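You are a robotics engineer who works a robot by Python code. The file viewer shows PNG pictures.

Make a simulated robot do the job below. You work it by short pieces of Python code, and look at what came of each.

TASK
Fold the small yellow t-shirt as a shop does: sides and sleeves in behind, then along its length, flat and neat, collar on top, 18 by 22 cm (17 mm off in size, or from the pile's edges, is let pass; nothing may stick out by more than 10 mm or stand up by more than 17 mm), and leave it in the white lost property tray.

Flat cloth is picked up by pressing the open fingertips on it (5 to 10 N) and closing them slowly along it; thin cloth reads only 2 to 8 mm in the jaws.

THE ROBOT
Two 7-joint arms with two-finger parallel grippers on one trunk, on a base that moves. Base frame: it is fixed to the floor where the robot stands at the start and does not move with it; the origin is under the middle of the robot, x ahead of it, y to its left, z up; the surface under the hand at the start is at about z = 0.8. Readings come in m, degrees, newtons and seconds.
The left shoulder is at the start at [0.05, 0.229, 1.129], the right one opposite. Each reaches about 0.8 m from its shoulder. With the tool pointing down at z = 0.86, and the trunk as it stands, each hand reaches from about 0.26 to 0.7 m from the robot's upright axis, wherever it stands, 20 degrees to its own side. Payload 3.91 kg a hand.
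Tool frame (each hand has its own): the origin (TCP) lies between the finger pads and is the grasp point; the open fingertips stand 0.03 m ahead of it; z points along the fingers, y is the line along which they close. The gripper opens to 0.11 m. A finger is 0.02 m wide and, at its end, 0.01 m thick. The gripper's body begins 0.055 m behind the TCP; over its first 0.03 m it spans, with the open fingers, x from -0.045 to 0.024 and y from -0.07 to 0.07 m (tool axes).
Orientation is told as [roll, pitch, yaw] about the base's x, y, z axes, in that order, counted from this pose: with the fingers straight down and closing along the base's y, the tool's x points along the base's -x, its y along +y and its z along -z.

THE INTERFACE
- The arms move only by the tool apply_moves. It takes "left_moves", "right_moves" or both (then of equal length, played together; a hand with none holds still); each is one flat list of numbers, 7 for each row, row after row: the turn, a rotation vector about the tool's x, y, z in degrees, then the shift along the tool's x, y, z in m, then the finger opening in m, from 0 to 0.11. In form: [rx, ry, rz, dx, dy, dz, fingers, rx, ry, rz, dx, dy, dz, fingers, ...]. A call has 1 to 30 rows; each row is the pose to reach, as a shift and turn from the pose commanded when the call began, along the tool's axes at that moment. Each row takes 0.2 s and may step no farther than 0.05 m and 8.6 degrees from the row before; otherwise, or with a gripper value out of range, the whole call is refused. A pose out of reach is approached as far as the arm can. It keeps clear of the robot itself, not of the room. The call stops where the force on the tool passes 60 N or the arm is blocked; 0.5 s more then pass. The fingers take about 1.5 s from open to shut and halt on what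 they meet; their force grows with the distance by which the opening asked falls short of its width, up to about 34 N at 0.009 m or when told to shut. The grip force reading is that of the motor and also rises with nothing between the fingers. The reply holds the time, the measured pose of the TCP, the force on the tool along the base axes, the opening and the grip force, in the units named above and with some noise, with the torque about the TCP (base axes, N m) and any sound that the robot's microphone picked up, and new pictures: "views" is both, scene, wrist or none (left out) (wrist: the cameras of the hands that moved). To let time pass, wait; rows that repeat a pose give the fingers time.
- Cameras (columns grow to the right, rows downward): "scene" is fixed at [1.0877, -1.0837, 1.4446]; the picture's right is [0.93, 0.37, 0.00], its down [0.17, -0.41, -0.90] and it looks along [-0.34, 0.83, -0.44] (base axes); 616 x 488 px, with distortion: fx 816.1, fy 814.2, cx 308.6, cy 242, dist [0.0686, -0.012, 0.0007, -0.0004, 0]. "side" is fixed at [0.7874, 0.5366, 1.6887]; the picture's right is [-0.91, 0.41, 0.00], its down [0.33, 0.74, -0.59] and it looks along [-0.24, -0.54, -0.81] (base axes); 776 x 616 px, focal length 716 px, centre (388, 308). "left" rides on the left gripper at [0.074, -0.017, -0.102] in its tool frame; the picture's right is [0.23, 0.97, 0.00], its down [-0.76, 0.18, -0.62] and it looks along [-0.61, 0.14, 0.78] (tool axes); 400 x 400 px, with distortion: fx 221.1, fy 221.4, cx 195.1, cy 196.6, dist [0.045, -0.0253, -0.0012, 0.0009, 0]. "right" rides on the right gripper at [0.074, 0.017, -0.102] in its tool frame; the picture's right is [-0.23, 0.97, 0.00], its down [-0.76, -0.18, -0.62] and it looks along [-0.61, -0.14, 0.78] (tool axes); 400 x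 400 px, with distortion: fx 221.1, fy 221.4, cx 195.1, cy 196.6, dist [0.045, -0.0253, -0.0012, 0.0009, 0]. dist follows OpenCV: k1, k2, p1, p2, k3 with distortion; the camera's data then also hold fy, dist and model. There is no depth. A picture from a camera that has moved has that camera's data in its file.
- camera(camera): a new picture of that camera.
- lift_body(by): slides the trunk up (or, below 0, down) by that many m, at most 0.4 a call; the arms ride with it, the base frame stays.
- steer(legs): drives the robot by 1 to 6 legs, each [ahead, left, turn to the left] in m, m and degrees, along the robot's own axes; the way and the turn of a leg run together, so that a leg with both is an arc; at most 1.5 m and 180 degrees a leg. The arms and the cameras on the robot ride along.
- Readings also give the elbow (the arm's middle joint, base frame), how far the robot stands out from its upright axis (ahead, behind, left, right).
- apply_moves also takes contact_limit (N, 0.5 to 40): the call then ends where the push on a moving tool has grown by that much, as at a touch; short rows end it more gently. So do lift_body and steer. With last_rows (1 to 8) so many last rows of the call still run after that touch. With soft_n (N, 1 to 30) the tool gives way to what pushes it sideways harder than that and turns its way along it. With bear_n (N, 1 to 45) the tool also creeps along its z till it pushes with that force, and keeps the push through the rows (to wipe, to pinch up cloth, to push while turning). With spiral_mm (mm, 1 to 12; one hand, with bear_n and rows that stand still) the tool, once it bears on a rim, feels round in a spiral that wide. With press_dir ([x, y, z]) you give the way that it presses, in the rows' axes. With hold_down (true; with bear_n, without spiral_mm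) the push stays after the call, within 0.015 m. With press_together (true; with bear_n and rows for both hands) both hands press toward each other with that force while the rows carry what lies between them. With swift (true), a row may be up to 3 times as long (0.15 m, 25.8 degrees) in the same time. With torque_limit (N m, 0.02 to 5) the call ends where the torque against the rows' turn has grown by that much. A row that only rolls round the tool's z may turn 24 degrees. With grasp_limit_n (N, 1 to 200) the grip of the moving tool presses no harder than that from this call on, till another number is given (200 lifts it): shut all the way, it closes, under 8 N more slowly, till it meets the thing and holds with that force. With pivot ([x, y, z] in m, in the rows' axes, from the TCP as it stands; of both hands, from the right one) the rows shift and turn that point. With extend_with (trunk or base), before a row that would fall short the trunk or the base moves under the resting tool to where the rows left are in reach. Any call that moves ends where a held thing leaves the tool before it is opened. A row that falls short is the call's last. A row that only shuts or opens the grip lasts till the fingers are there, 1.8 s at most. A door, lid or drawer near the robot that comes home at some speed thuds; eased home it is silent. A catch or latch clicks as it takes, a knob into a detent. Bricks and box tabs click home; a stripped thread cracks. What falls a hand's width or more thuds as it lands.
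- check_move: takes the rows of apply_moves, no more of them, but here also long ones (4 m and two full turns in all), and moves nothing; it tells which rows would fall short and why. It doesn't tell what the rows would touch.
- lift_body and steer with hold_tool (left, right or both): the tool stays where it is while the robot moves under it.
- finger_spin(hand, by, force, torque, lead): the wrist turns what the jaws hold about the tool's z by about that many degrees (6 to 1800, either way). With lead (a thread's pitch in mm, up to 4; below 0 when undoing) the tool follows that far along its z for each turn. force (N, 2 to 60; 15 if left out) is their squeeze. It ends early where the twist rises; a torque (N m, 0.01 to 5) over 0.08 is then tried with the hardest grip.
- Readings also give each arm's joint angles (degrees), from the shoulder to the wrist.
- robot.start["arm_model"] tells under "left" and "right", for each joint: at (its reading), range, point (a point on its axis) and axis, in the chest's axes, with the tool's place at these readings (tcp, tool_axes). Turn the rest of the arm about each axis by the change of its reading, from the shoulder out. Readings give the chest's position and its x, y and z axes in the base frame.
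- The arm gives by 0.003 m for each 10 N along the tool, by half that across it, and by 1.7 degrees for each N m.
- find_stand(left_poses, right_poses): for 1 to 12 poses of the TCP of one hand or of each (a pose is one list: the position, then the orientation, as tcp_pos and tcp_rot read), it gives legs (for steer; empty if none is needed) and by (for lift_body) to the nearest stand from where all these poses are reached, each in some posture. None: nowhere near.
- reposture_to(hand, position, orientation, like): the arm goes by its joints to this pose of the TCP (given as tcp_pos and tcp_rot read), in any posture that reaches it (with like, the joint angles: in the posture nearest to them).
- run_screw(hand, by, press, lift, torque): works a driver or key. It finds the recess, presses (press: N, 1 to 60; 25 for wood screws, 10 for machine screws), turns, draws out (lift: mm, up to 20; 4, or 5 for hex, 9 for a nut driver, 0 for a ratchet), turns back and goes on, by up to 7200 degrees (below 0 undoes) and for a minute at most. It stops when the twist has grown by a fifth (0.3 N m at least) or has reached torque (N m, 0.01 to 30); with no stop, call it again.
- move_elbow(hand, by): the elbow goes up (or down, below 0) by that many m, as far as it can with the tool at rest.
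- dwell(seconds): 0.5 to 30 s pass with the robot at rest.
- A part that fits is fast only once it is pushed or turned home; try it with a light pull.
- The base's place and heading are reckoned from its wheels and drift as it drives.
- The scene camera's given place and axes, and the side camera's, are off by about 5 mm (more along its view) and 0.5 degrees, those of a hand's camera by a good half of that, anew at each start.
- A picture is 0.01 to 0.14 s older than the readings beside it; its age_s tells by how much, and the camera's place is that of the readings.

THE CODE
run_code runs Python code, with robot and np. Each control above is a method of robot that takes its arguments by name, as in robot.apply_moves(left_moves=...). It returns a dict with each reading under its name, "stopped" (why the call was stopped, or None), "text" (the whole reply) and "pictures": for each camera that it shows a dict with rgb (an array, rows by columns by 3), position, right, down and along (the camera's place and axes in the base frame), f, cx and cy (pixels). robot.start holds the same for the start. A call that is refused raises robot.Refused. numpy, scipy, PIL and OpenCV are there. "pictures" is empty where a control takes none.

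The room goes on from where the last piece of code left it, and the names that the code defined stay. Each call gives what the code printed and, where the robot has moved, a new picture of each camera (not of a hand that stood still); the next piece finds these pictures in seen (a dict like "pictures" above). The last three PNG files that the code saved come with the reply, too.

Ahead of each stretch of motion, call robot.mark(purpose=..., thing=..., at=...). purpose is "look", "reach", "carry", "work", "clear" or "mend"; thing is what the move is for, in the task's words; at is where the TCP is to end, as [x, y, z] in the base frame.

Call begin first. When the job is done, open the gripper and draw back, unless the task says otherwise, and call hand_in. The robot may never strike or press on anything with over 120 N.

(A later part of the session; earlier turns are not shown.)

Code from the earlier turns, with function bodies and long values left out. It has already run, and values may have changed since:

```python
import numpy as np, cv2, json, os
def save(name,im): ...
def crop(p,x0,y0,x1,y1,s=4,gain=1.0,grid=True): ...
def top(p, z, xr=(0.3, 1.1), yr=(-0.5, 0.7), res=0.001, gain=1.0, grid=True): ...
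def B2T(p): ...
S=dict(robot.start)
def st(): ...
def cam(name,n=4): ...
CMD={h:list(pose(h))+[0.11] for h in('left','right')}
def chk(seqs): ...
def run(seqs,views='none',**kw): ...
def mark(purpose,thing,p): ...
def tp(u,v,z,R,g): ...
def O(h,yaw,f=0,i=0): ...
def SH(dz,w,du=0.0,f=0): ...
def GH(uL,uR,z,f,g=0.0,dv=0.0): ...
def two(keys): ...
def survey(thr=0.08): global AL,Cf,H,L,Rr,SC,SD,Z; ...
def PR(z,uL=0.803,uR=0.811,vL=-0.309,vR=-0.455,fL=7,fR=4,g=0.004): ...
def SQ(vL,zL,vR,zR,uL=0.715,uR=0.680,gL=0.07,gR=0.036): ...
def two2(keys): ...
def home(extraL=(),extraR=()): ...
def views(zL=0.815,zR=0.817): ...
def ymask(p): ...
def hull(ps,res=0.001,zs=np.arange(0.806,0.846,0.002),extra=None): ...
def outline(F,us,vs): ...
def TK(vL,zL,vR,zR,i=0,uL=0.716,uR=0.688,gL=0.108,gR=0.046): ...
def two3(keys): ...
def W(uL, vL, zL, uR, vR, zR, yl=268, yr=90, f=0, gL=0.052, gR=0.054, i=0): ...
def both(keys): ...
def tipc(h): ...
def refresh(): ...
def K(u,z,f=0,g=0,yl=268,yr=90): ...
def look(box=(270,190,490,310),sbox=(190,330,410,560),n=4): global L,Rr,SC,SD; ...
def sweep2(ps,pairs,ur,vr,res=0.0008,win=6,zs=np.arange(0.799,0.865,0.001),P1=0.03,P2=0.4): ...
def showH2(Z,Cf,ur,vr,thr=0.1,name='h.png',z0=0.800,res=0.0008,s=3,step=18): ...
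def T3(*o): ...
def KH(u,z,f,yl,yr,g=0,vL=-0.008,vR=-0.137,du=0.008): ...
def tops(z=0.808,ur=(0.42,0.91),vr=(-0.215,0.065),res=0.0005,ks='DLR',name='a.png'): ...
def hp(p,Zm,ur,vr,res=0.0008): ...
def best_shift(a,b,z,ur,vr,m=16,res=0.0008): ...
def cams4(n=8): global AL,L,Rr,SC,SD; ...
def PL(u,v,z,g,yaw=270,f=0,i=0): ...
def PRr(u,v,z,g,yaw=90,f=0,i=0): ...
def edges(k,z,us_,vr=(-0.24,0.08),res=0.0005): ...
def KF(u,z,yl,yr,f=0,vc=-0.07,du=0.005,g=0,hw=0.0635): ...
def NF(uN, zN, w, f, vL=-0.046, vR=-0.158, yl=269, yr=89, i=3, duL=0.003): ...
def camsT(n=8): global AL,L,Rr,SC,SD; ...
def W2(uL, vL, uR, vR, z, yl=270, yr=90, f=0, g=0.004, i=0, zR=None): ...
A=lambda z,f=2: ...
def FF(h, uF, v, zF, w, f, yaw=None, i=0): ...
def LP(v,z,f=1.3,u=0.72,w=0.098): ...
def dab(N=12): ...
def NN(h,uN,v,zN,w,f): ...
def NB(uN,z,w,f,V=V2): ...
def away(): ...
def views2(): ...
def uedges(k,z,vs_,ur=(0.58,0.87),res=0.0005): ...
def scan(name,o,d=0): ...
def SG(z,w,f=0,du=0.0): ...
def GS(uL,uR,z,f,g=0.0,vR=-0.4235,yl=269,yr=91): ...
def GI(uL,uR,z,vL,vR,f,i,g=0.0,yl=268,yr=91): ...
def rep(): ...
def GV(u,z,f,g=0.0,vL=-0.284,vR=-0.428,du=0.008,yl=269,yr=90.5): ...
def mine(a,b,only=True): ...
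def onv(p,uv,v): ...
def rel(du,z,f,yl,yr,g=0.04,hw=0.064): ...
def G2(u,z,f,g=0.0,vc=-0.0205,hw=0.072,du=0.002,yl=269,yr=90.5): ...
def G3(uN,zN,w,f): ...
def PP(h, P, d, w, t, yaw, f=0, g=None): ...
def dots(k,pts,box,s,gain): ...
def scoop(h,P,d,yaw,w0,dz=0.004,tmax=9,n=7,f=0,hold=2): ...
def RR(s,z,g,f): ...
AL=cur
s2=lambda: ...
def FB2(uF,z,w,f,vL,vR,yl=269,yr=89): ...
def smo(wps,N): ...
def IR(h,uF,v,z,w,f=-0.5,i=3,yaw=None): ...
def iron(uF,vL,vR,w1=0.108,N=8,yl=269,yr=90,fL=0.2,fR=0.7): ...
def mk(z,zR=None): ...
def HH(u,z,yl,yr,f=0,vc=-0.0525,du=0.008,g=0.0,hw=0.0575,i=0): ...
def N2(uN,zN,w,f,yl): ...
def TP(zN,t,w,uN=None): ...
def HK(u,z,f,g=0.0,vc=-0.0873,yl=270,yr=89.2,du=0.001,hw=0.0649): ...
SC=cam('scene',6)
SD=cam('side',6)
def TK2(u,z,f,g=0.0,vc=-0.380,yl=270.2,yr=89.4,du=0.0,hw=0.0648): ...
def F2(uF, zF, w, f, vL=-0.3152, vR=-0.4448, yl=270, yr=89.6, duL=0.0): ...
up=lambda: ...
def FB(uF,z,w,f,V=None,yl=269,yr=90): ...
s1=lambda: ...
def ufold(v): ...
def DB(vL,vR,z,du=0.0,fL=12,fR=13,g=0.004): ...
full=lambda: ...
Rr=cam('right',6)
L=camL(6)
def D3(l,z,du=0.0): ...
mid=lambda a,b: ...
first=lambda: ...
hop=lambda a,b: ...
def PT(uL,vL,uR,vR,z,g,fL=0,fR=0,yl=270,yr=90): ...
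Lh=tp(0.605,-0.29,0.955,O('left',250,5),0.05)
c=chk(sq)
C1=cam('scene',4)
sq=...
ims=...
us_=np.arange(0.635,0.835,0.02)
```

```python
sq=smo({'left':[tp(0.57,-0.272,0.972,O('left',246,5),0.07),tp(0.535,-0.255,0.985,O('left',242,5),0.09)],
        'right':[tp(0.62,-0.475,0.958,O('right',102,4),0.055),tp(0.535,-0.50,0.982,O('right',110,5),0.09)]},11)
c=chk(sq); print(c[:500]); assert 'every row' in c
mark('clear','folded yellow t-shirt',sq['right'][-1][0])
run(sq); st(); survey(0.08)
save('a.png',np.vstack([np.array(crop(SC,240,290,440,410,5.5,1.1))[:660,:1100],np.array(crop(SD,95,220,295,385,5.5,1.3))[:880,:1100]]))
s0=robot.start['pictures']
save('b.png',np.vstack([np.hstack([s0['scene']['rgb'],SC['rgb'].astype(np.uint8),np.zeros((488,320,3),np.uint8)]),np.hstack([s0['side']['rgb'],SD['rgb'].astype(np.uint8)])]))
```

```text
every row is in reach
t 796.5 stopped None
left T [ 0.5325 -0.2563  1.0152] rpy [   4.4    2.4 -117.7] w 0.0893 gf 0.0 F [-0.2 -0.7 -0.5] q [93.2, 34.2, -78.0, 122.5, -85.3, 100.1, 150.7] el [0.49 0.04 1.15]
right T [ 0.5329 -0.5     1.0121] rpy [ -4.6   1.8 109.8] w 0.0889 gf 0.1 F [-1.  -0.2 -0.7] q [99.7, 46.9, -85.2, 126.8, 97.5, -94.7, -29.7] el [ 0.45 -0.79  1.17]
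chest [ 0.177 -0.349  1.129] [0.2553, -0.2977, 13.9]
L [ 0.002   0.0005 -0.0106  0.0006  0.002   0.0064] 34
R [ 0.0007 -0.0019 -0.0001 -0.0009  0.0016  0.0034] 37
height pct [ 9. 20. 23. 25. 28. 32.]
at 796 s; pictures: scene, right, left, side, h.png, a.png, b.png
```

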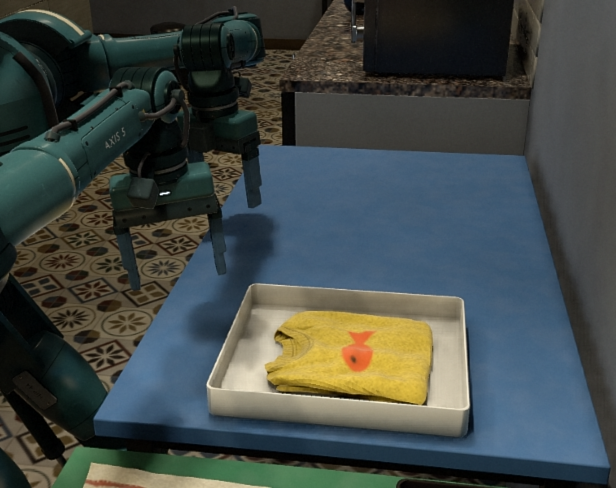

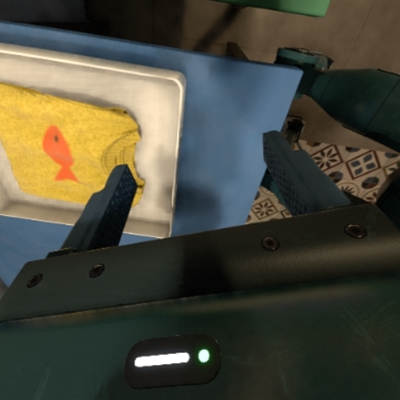

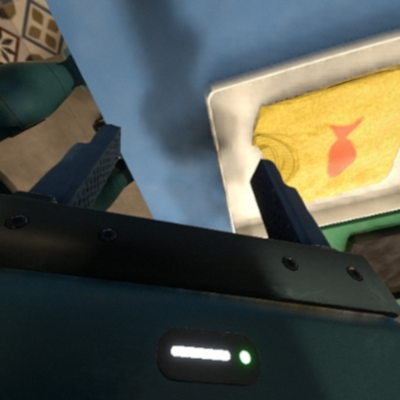

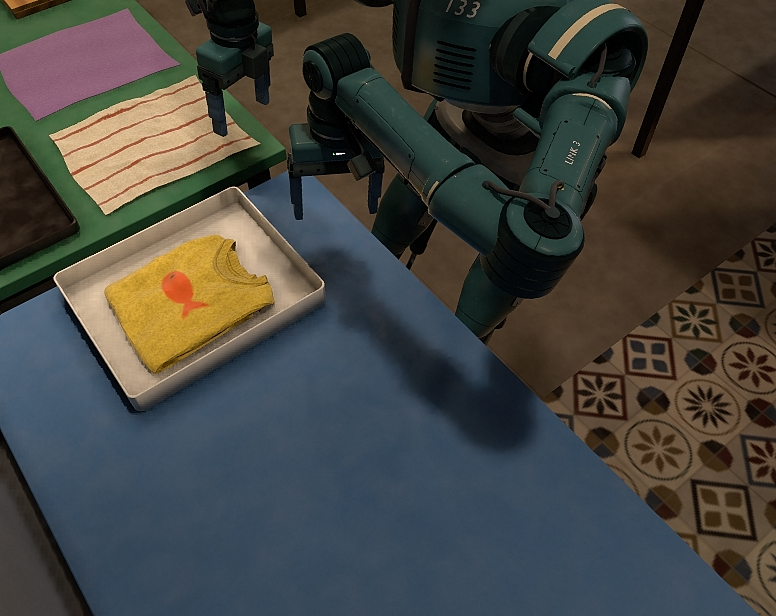

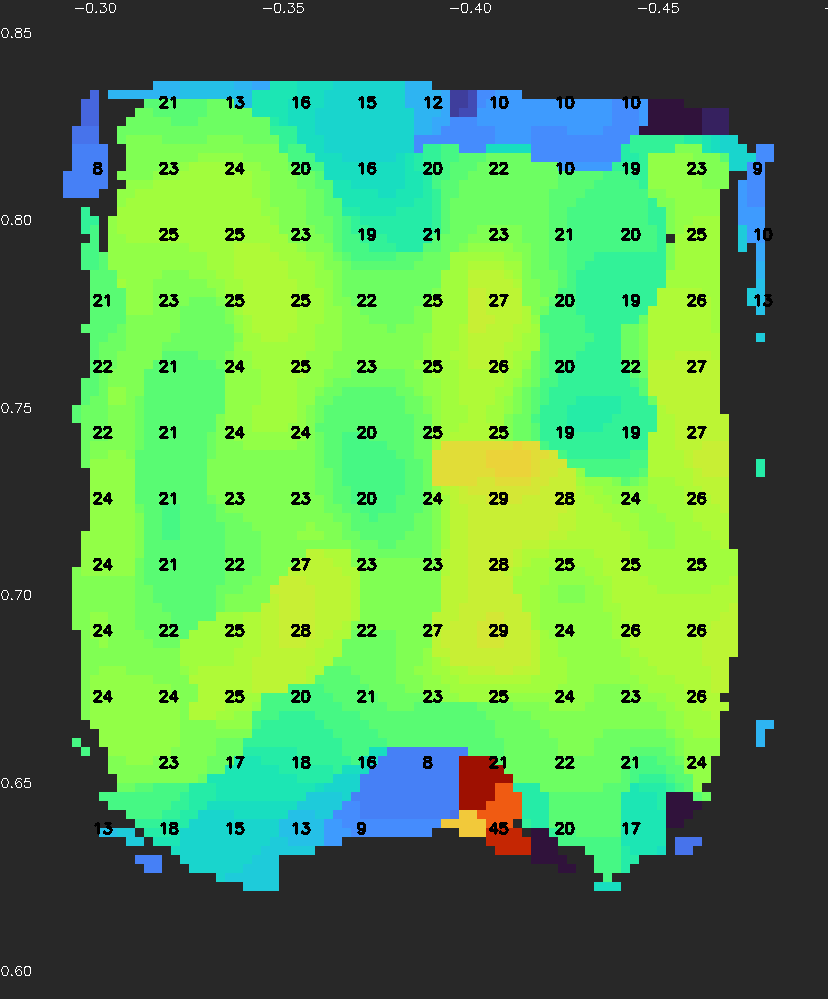

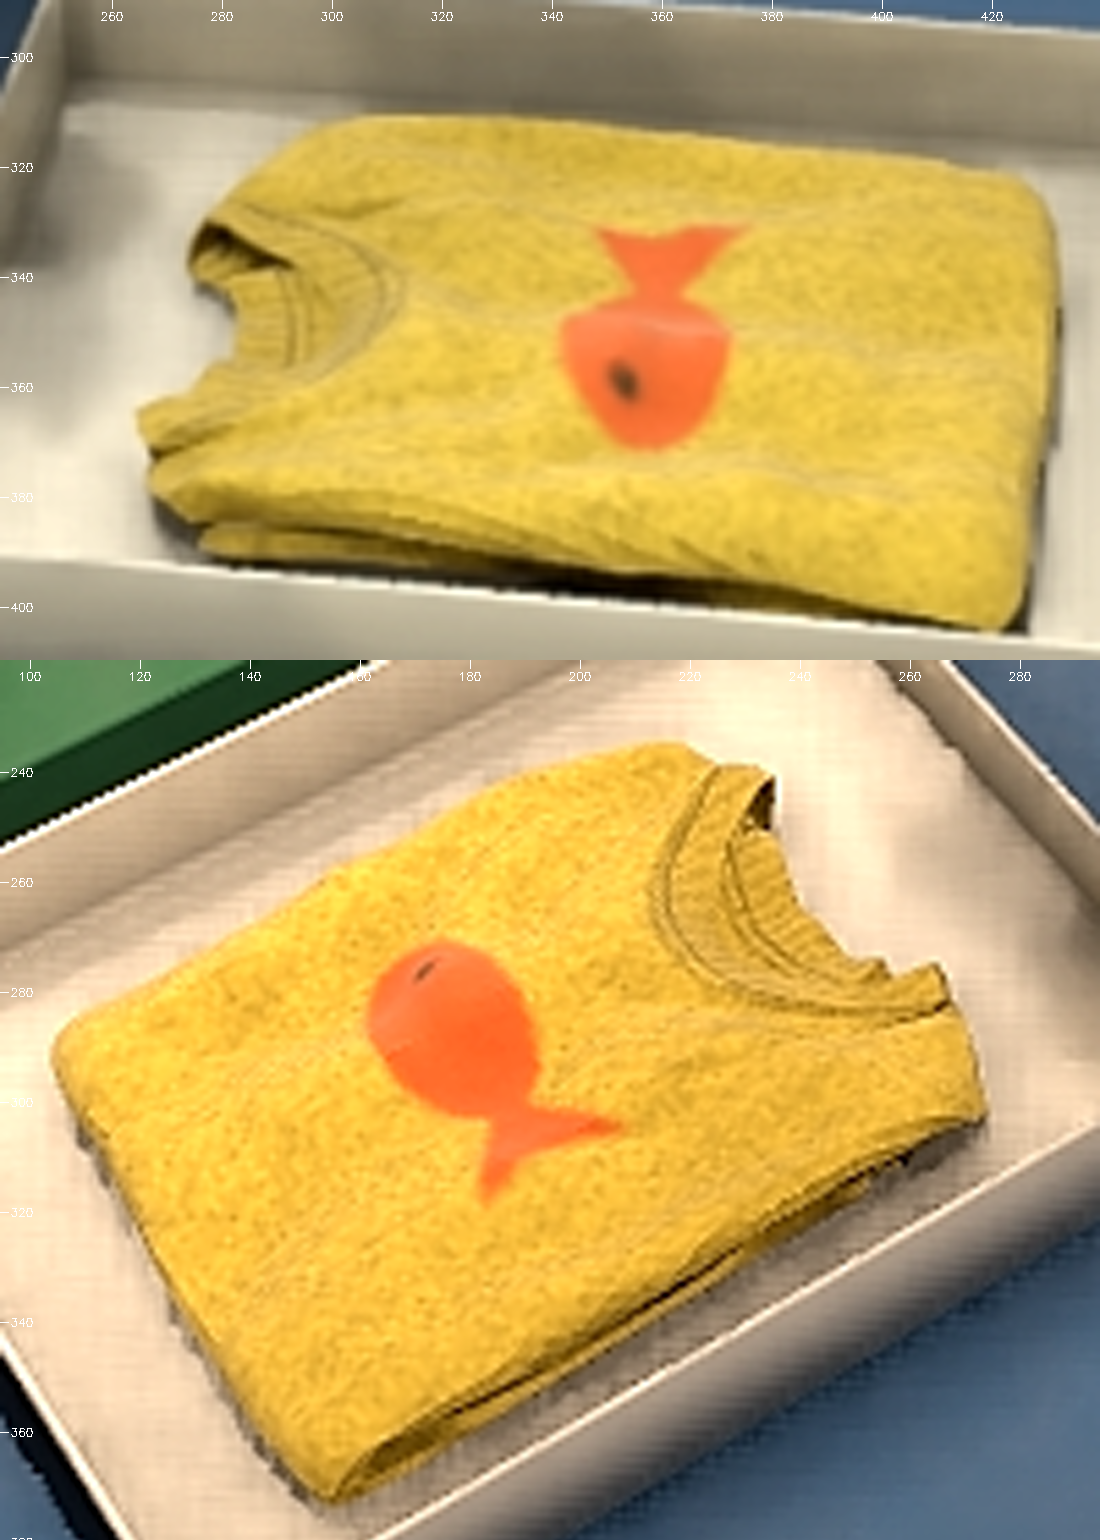

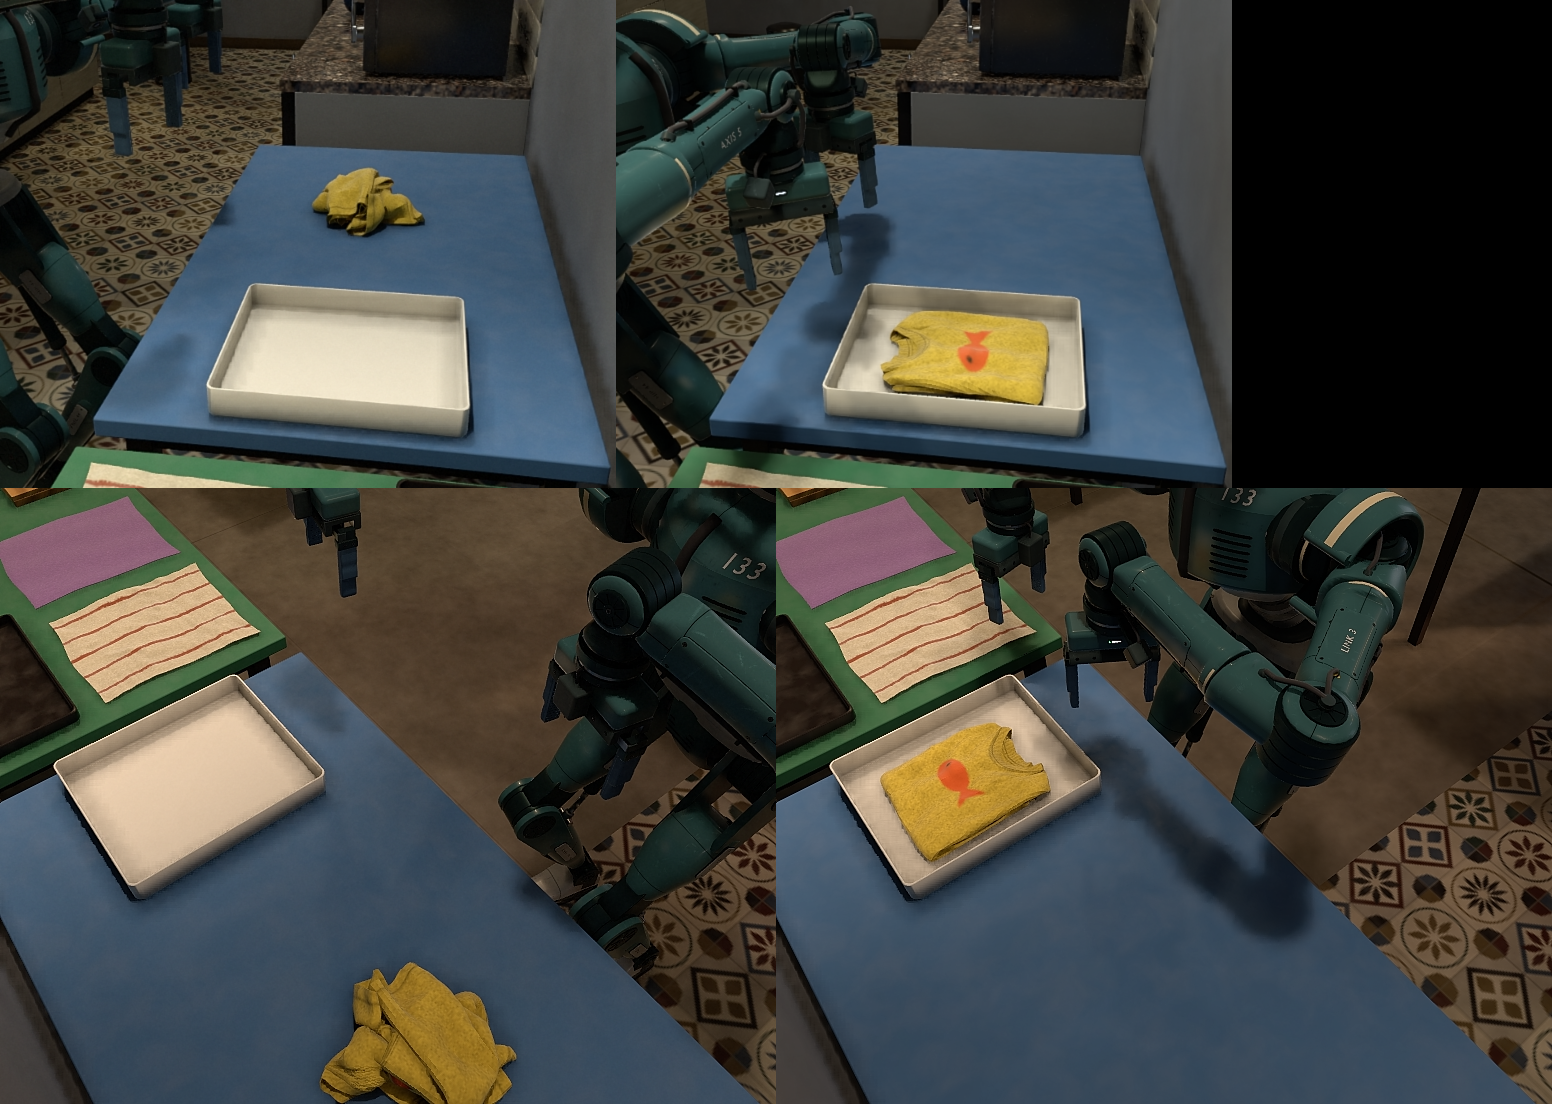

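```python
T3(('C',(264.5,364.5)),('D',(235.3,241)))   # right neck tip
T3(('C',(274.5,338.5)),('D',(264.5,274.5))) # left neck tip
T3(('C',(354,359)),('D',(171.8,276)))       # fish's eye
rows=[]
for z in (0.812,0.822,0.846):
    rows.append(np.hstack([np.array(top(AL[k],z,(0.605,0.685),(-0.46,-0.33),0.0003,g))[:266,:433] for k,g in (('C',1.1),('D',1.2),('R',1.1))]))
save('a.png',np.vstack(rows))
```

```text
[ 0.6208 -0.4333  0.8197] [[[0.1, -0.0]], [[-0.0, -0.1]]]
[ 0.6183 -0.3533  0.8095] [[[-0.9, -0.3]], [[-0.7, 0.5]]]
[ 0.7384 -0.4207  0.8311] [[[-0.4, -0.1]], [[-0.4, 0.2]]]
at 796 s; pictures: a.png
```

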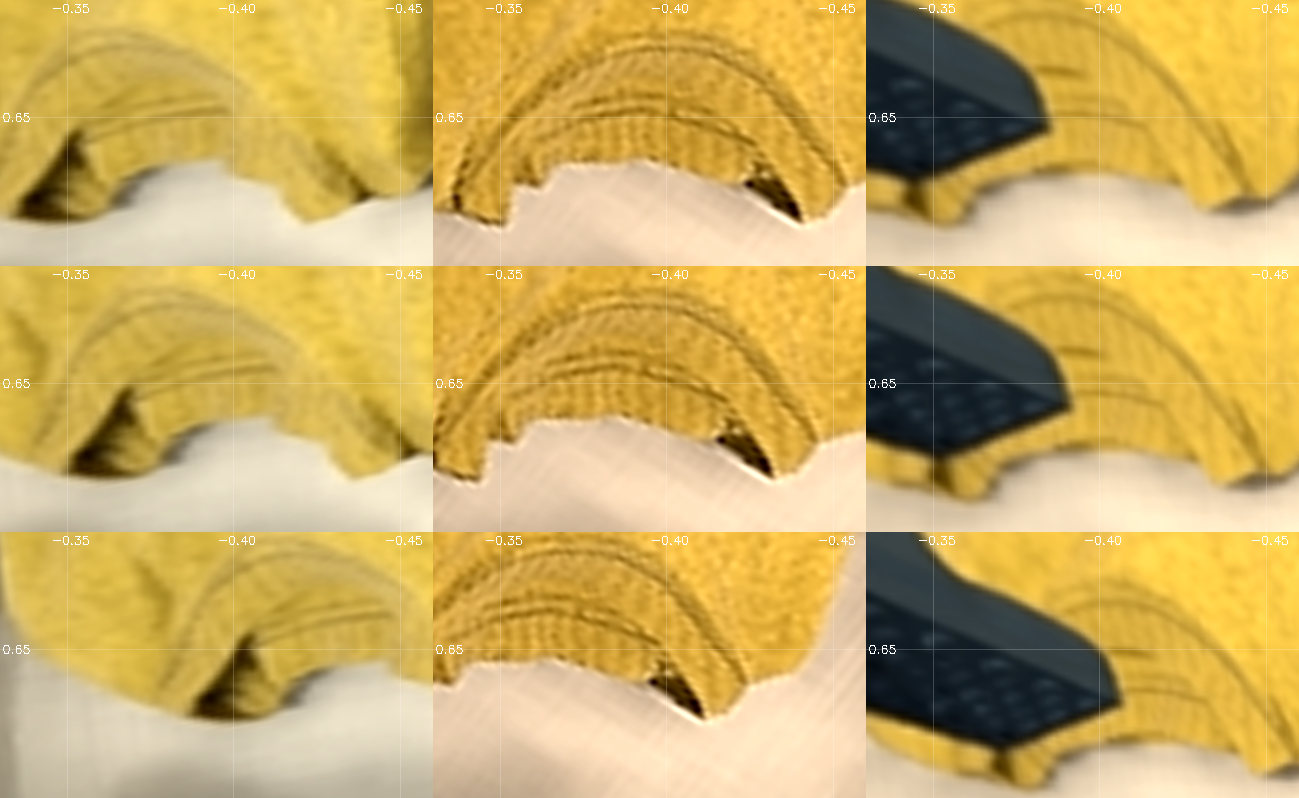

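Request:
hand_in()

```text
Handed in.
```

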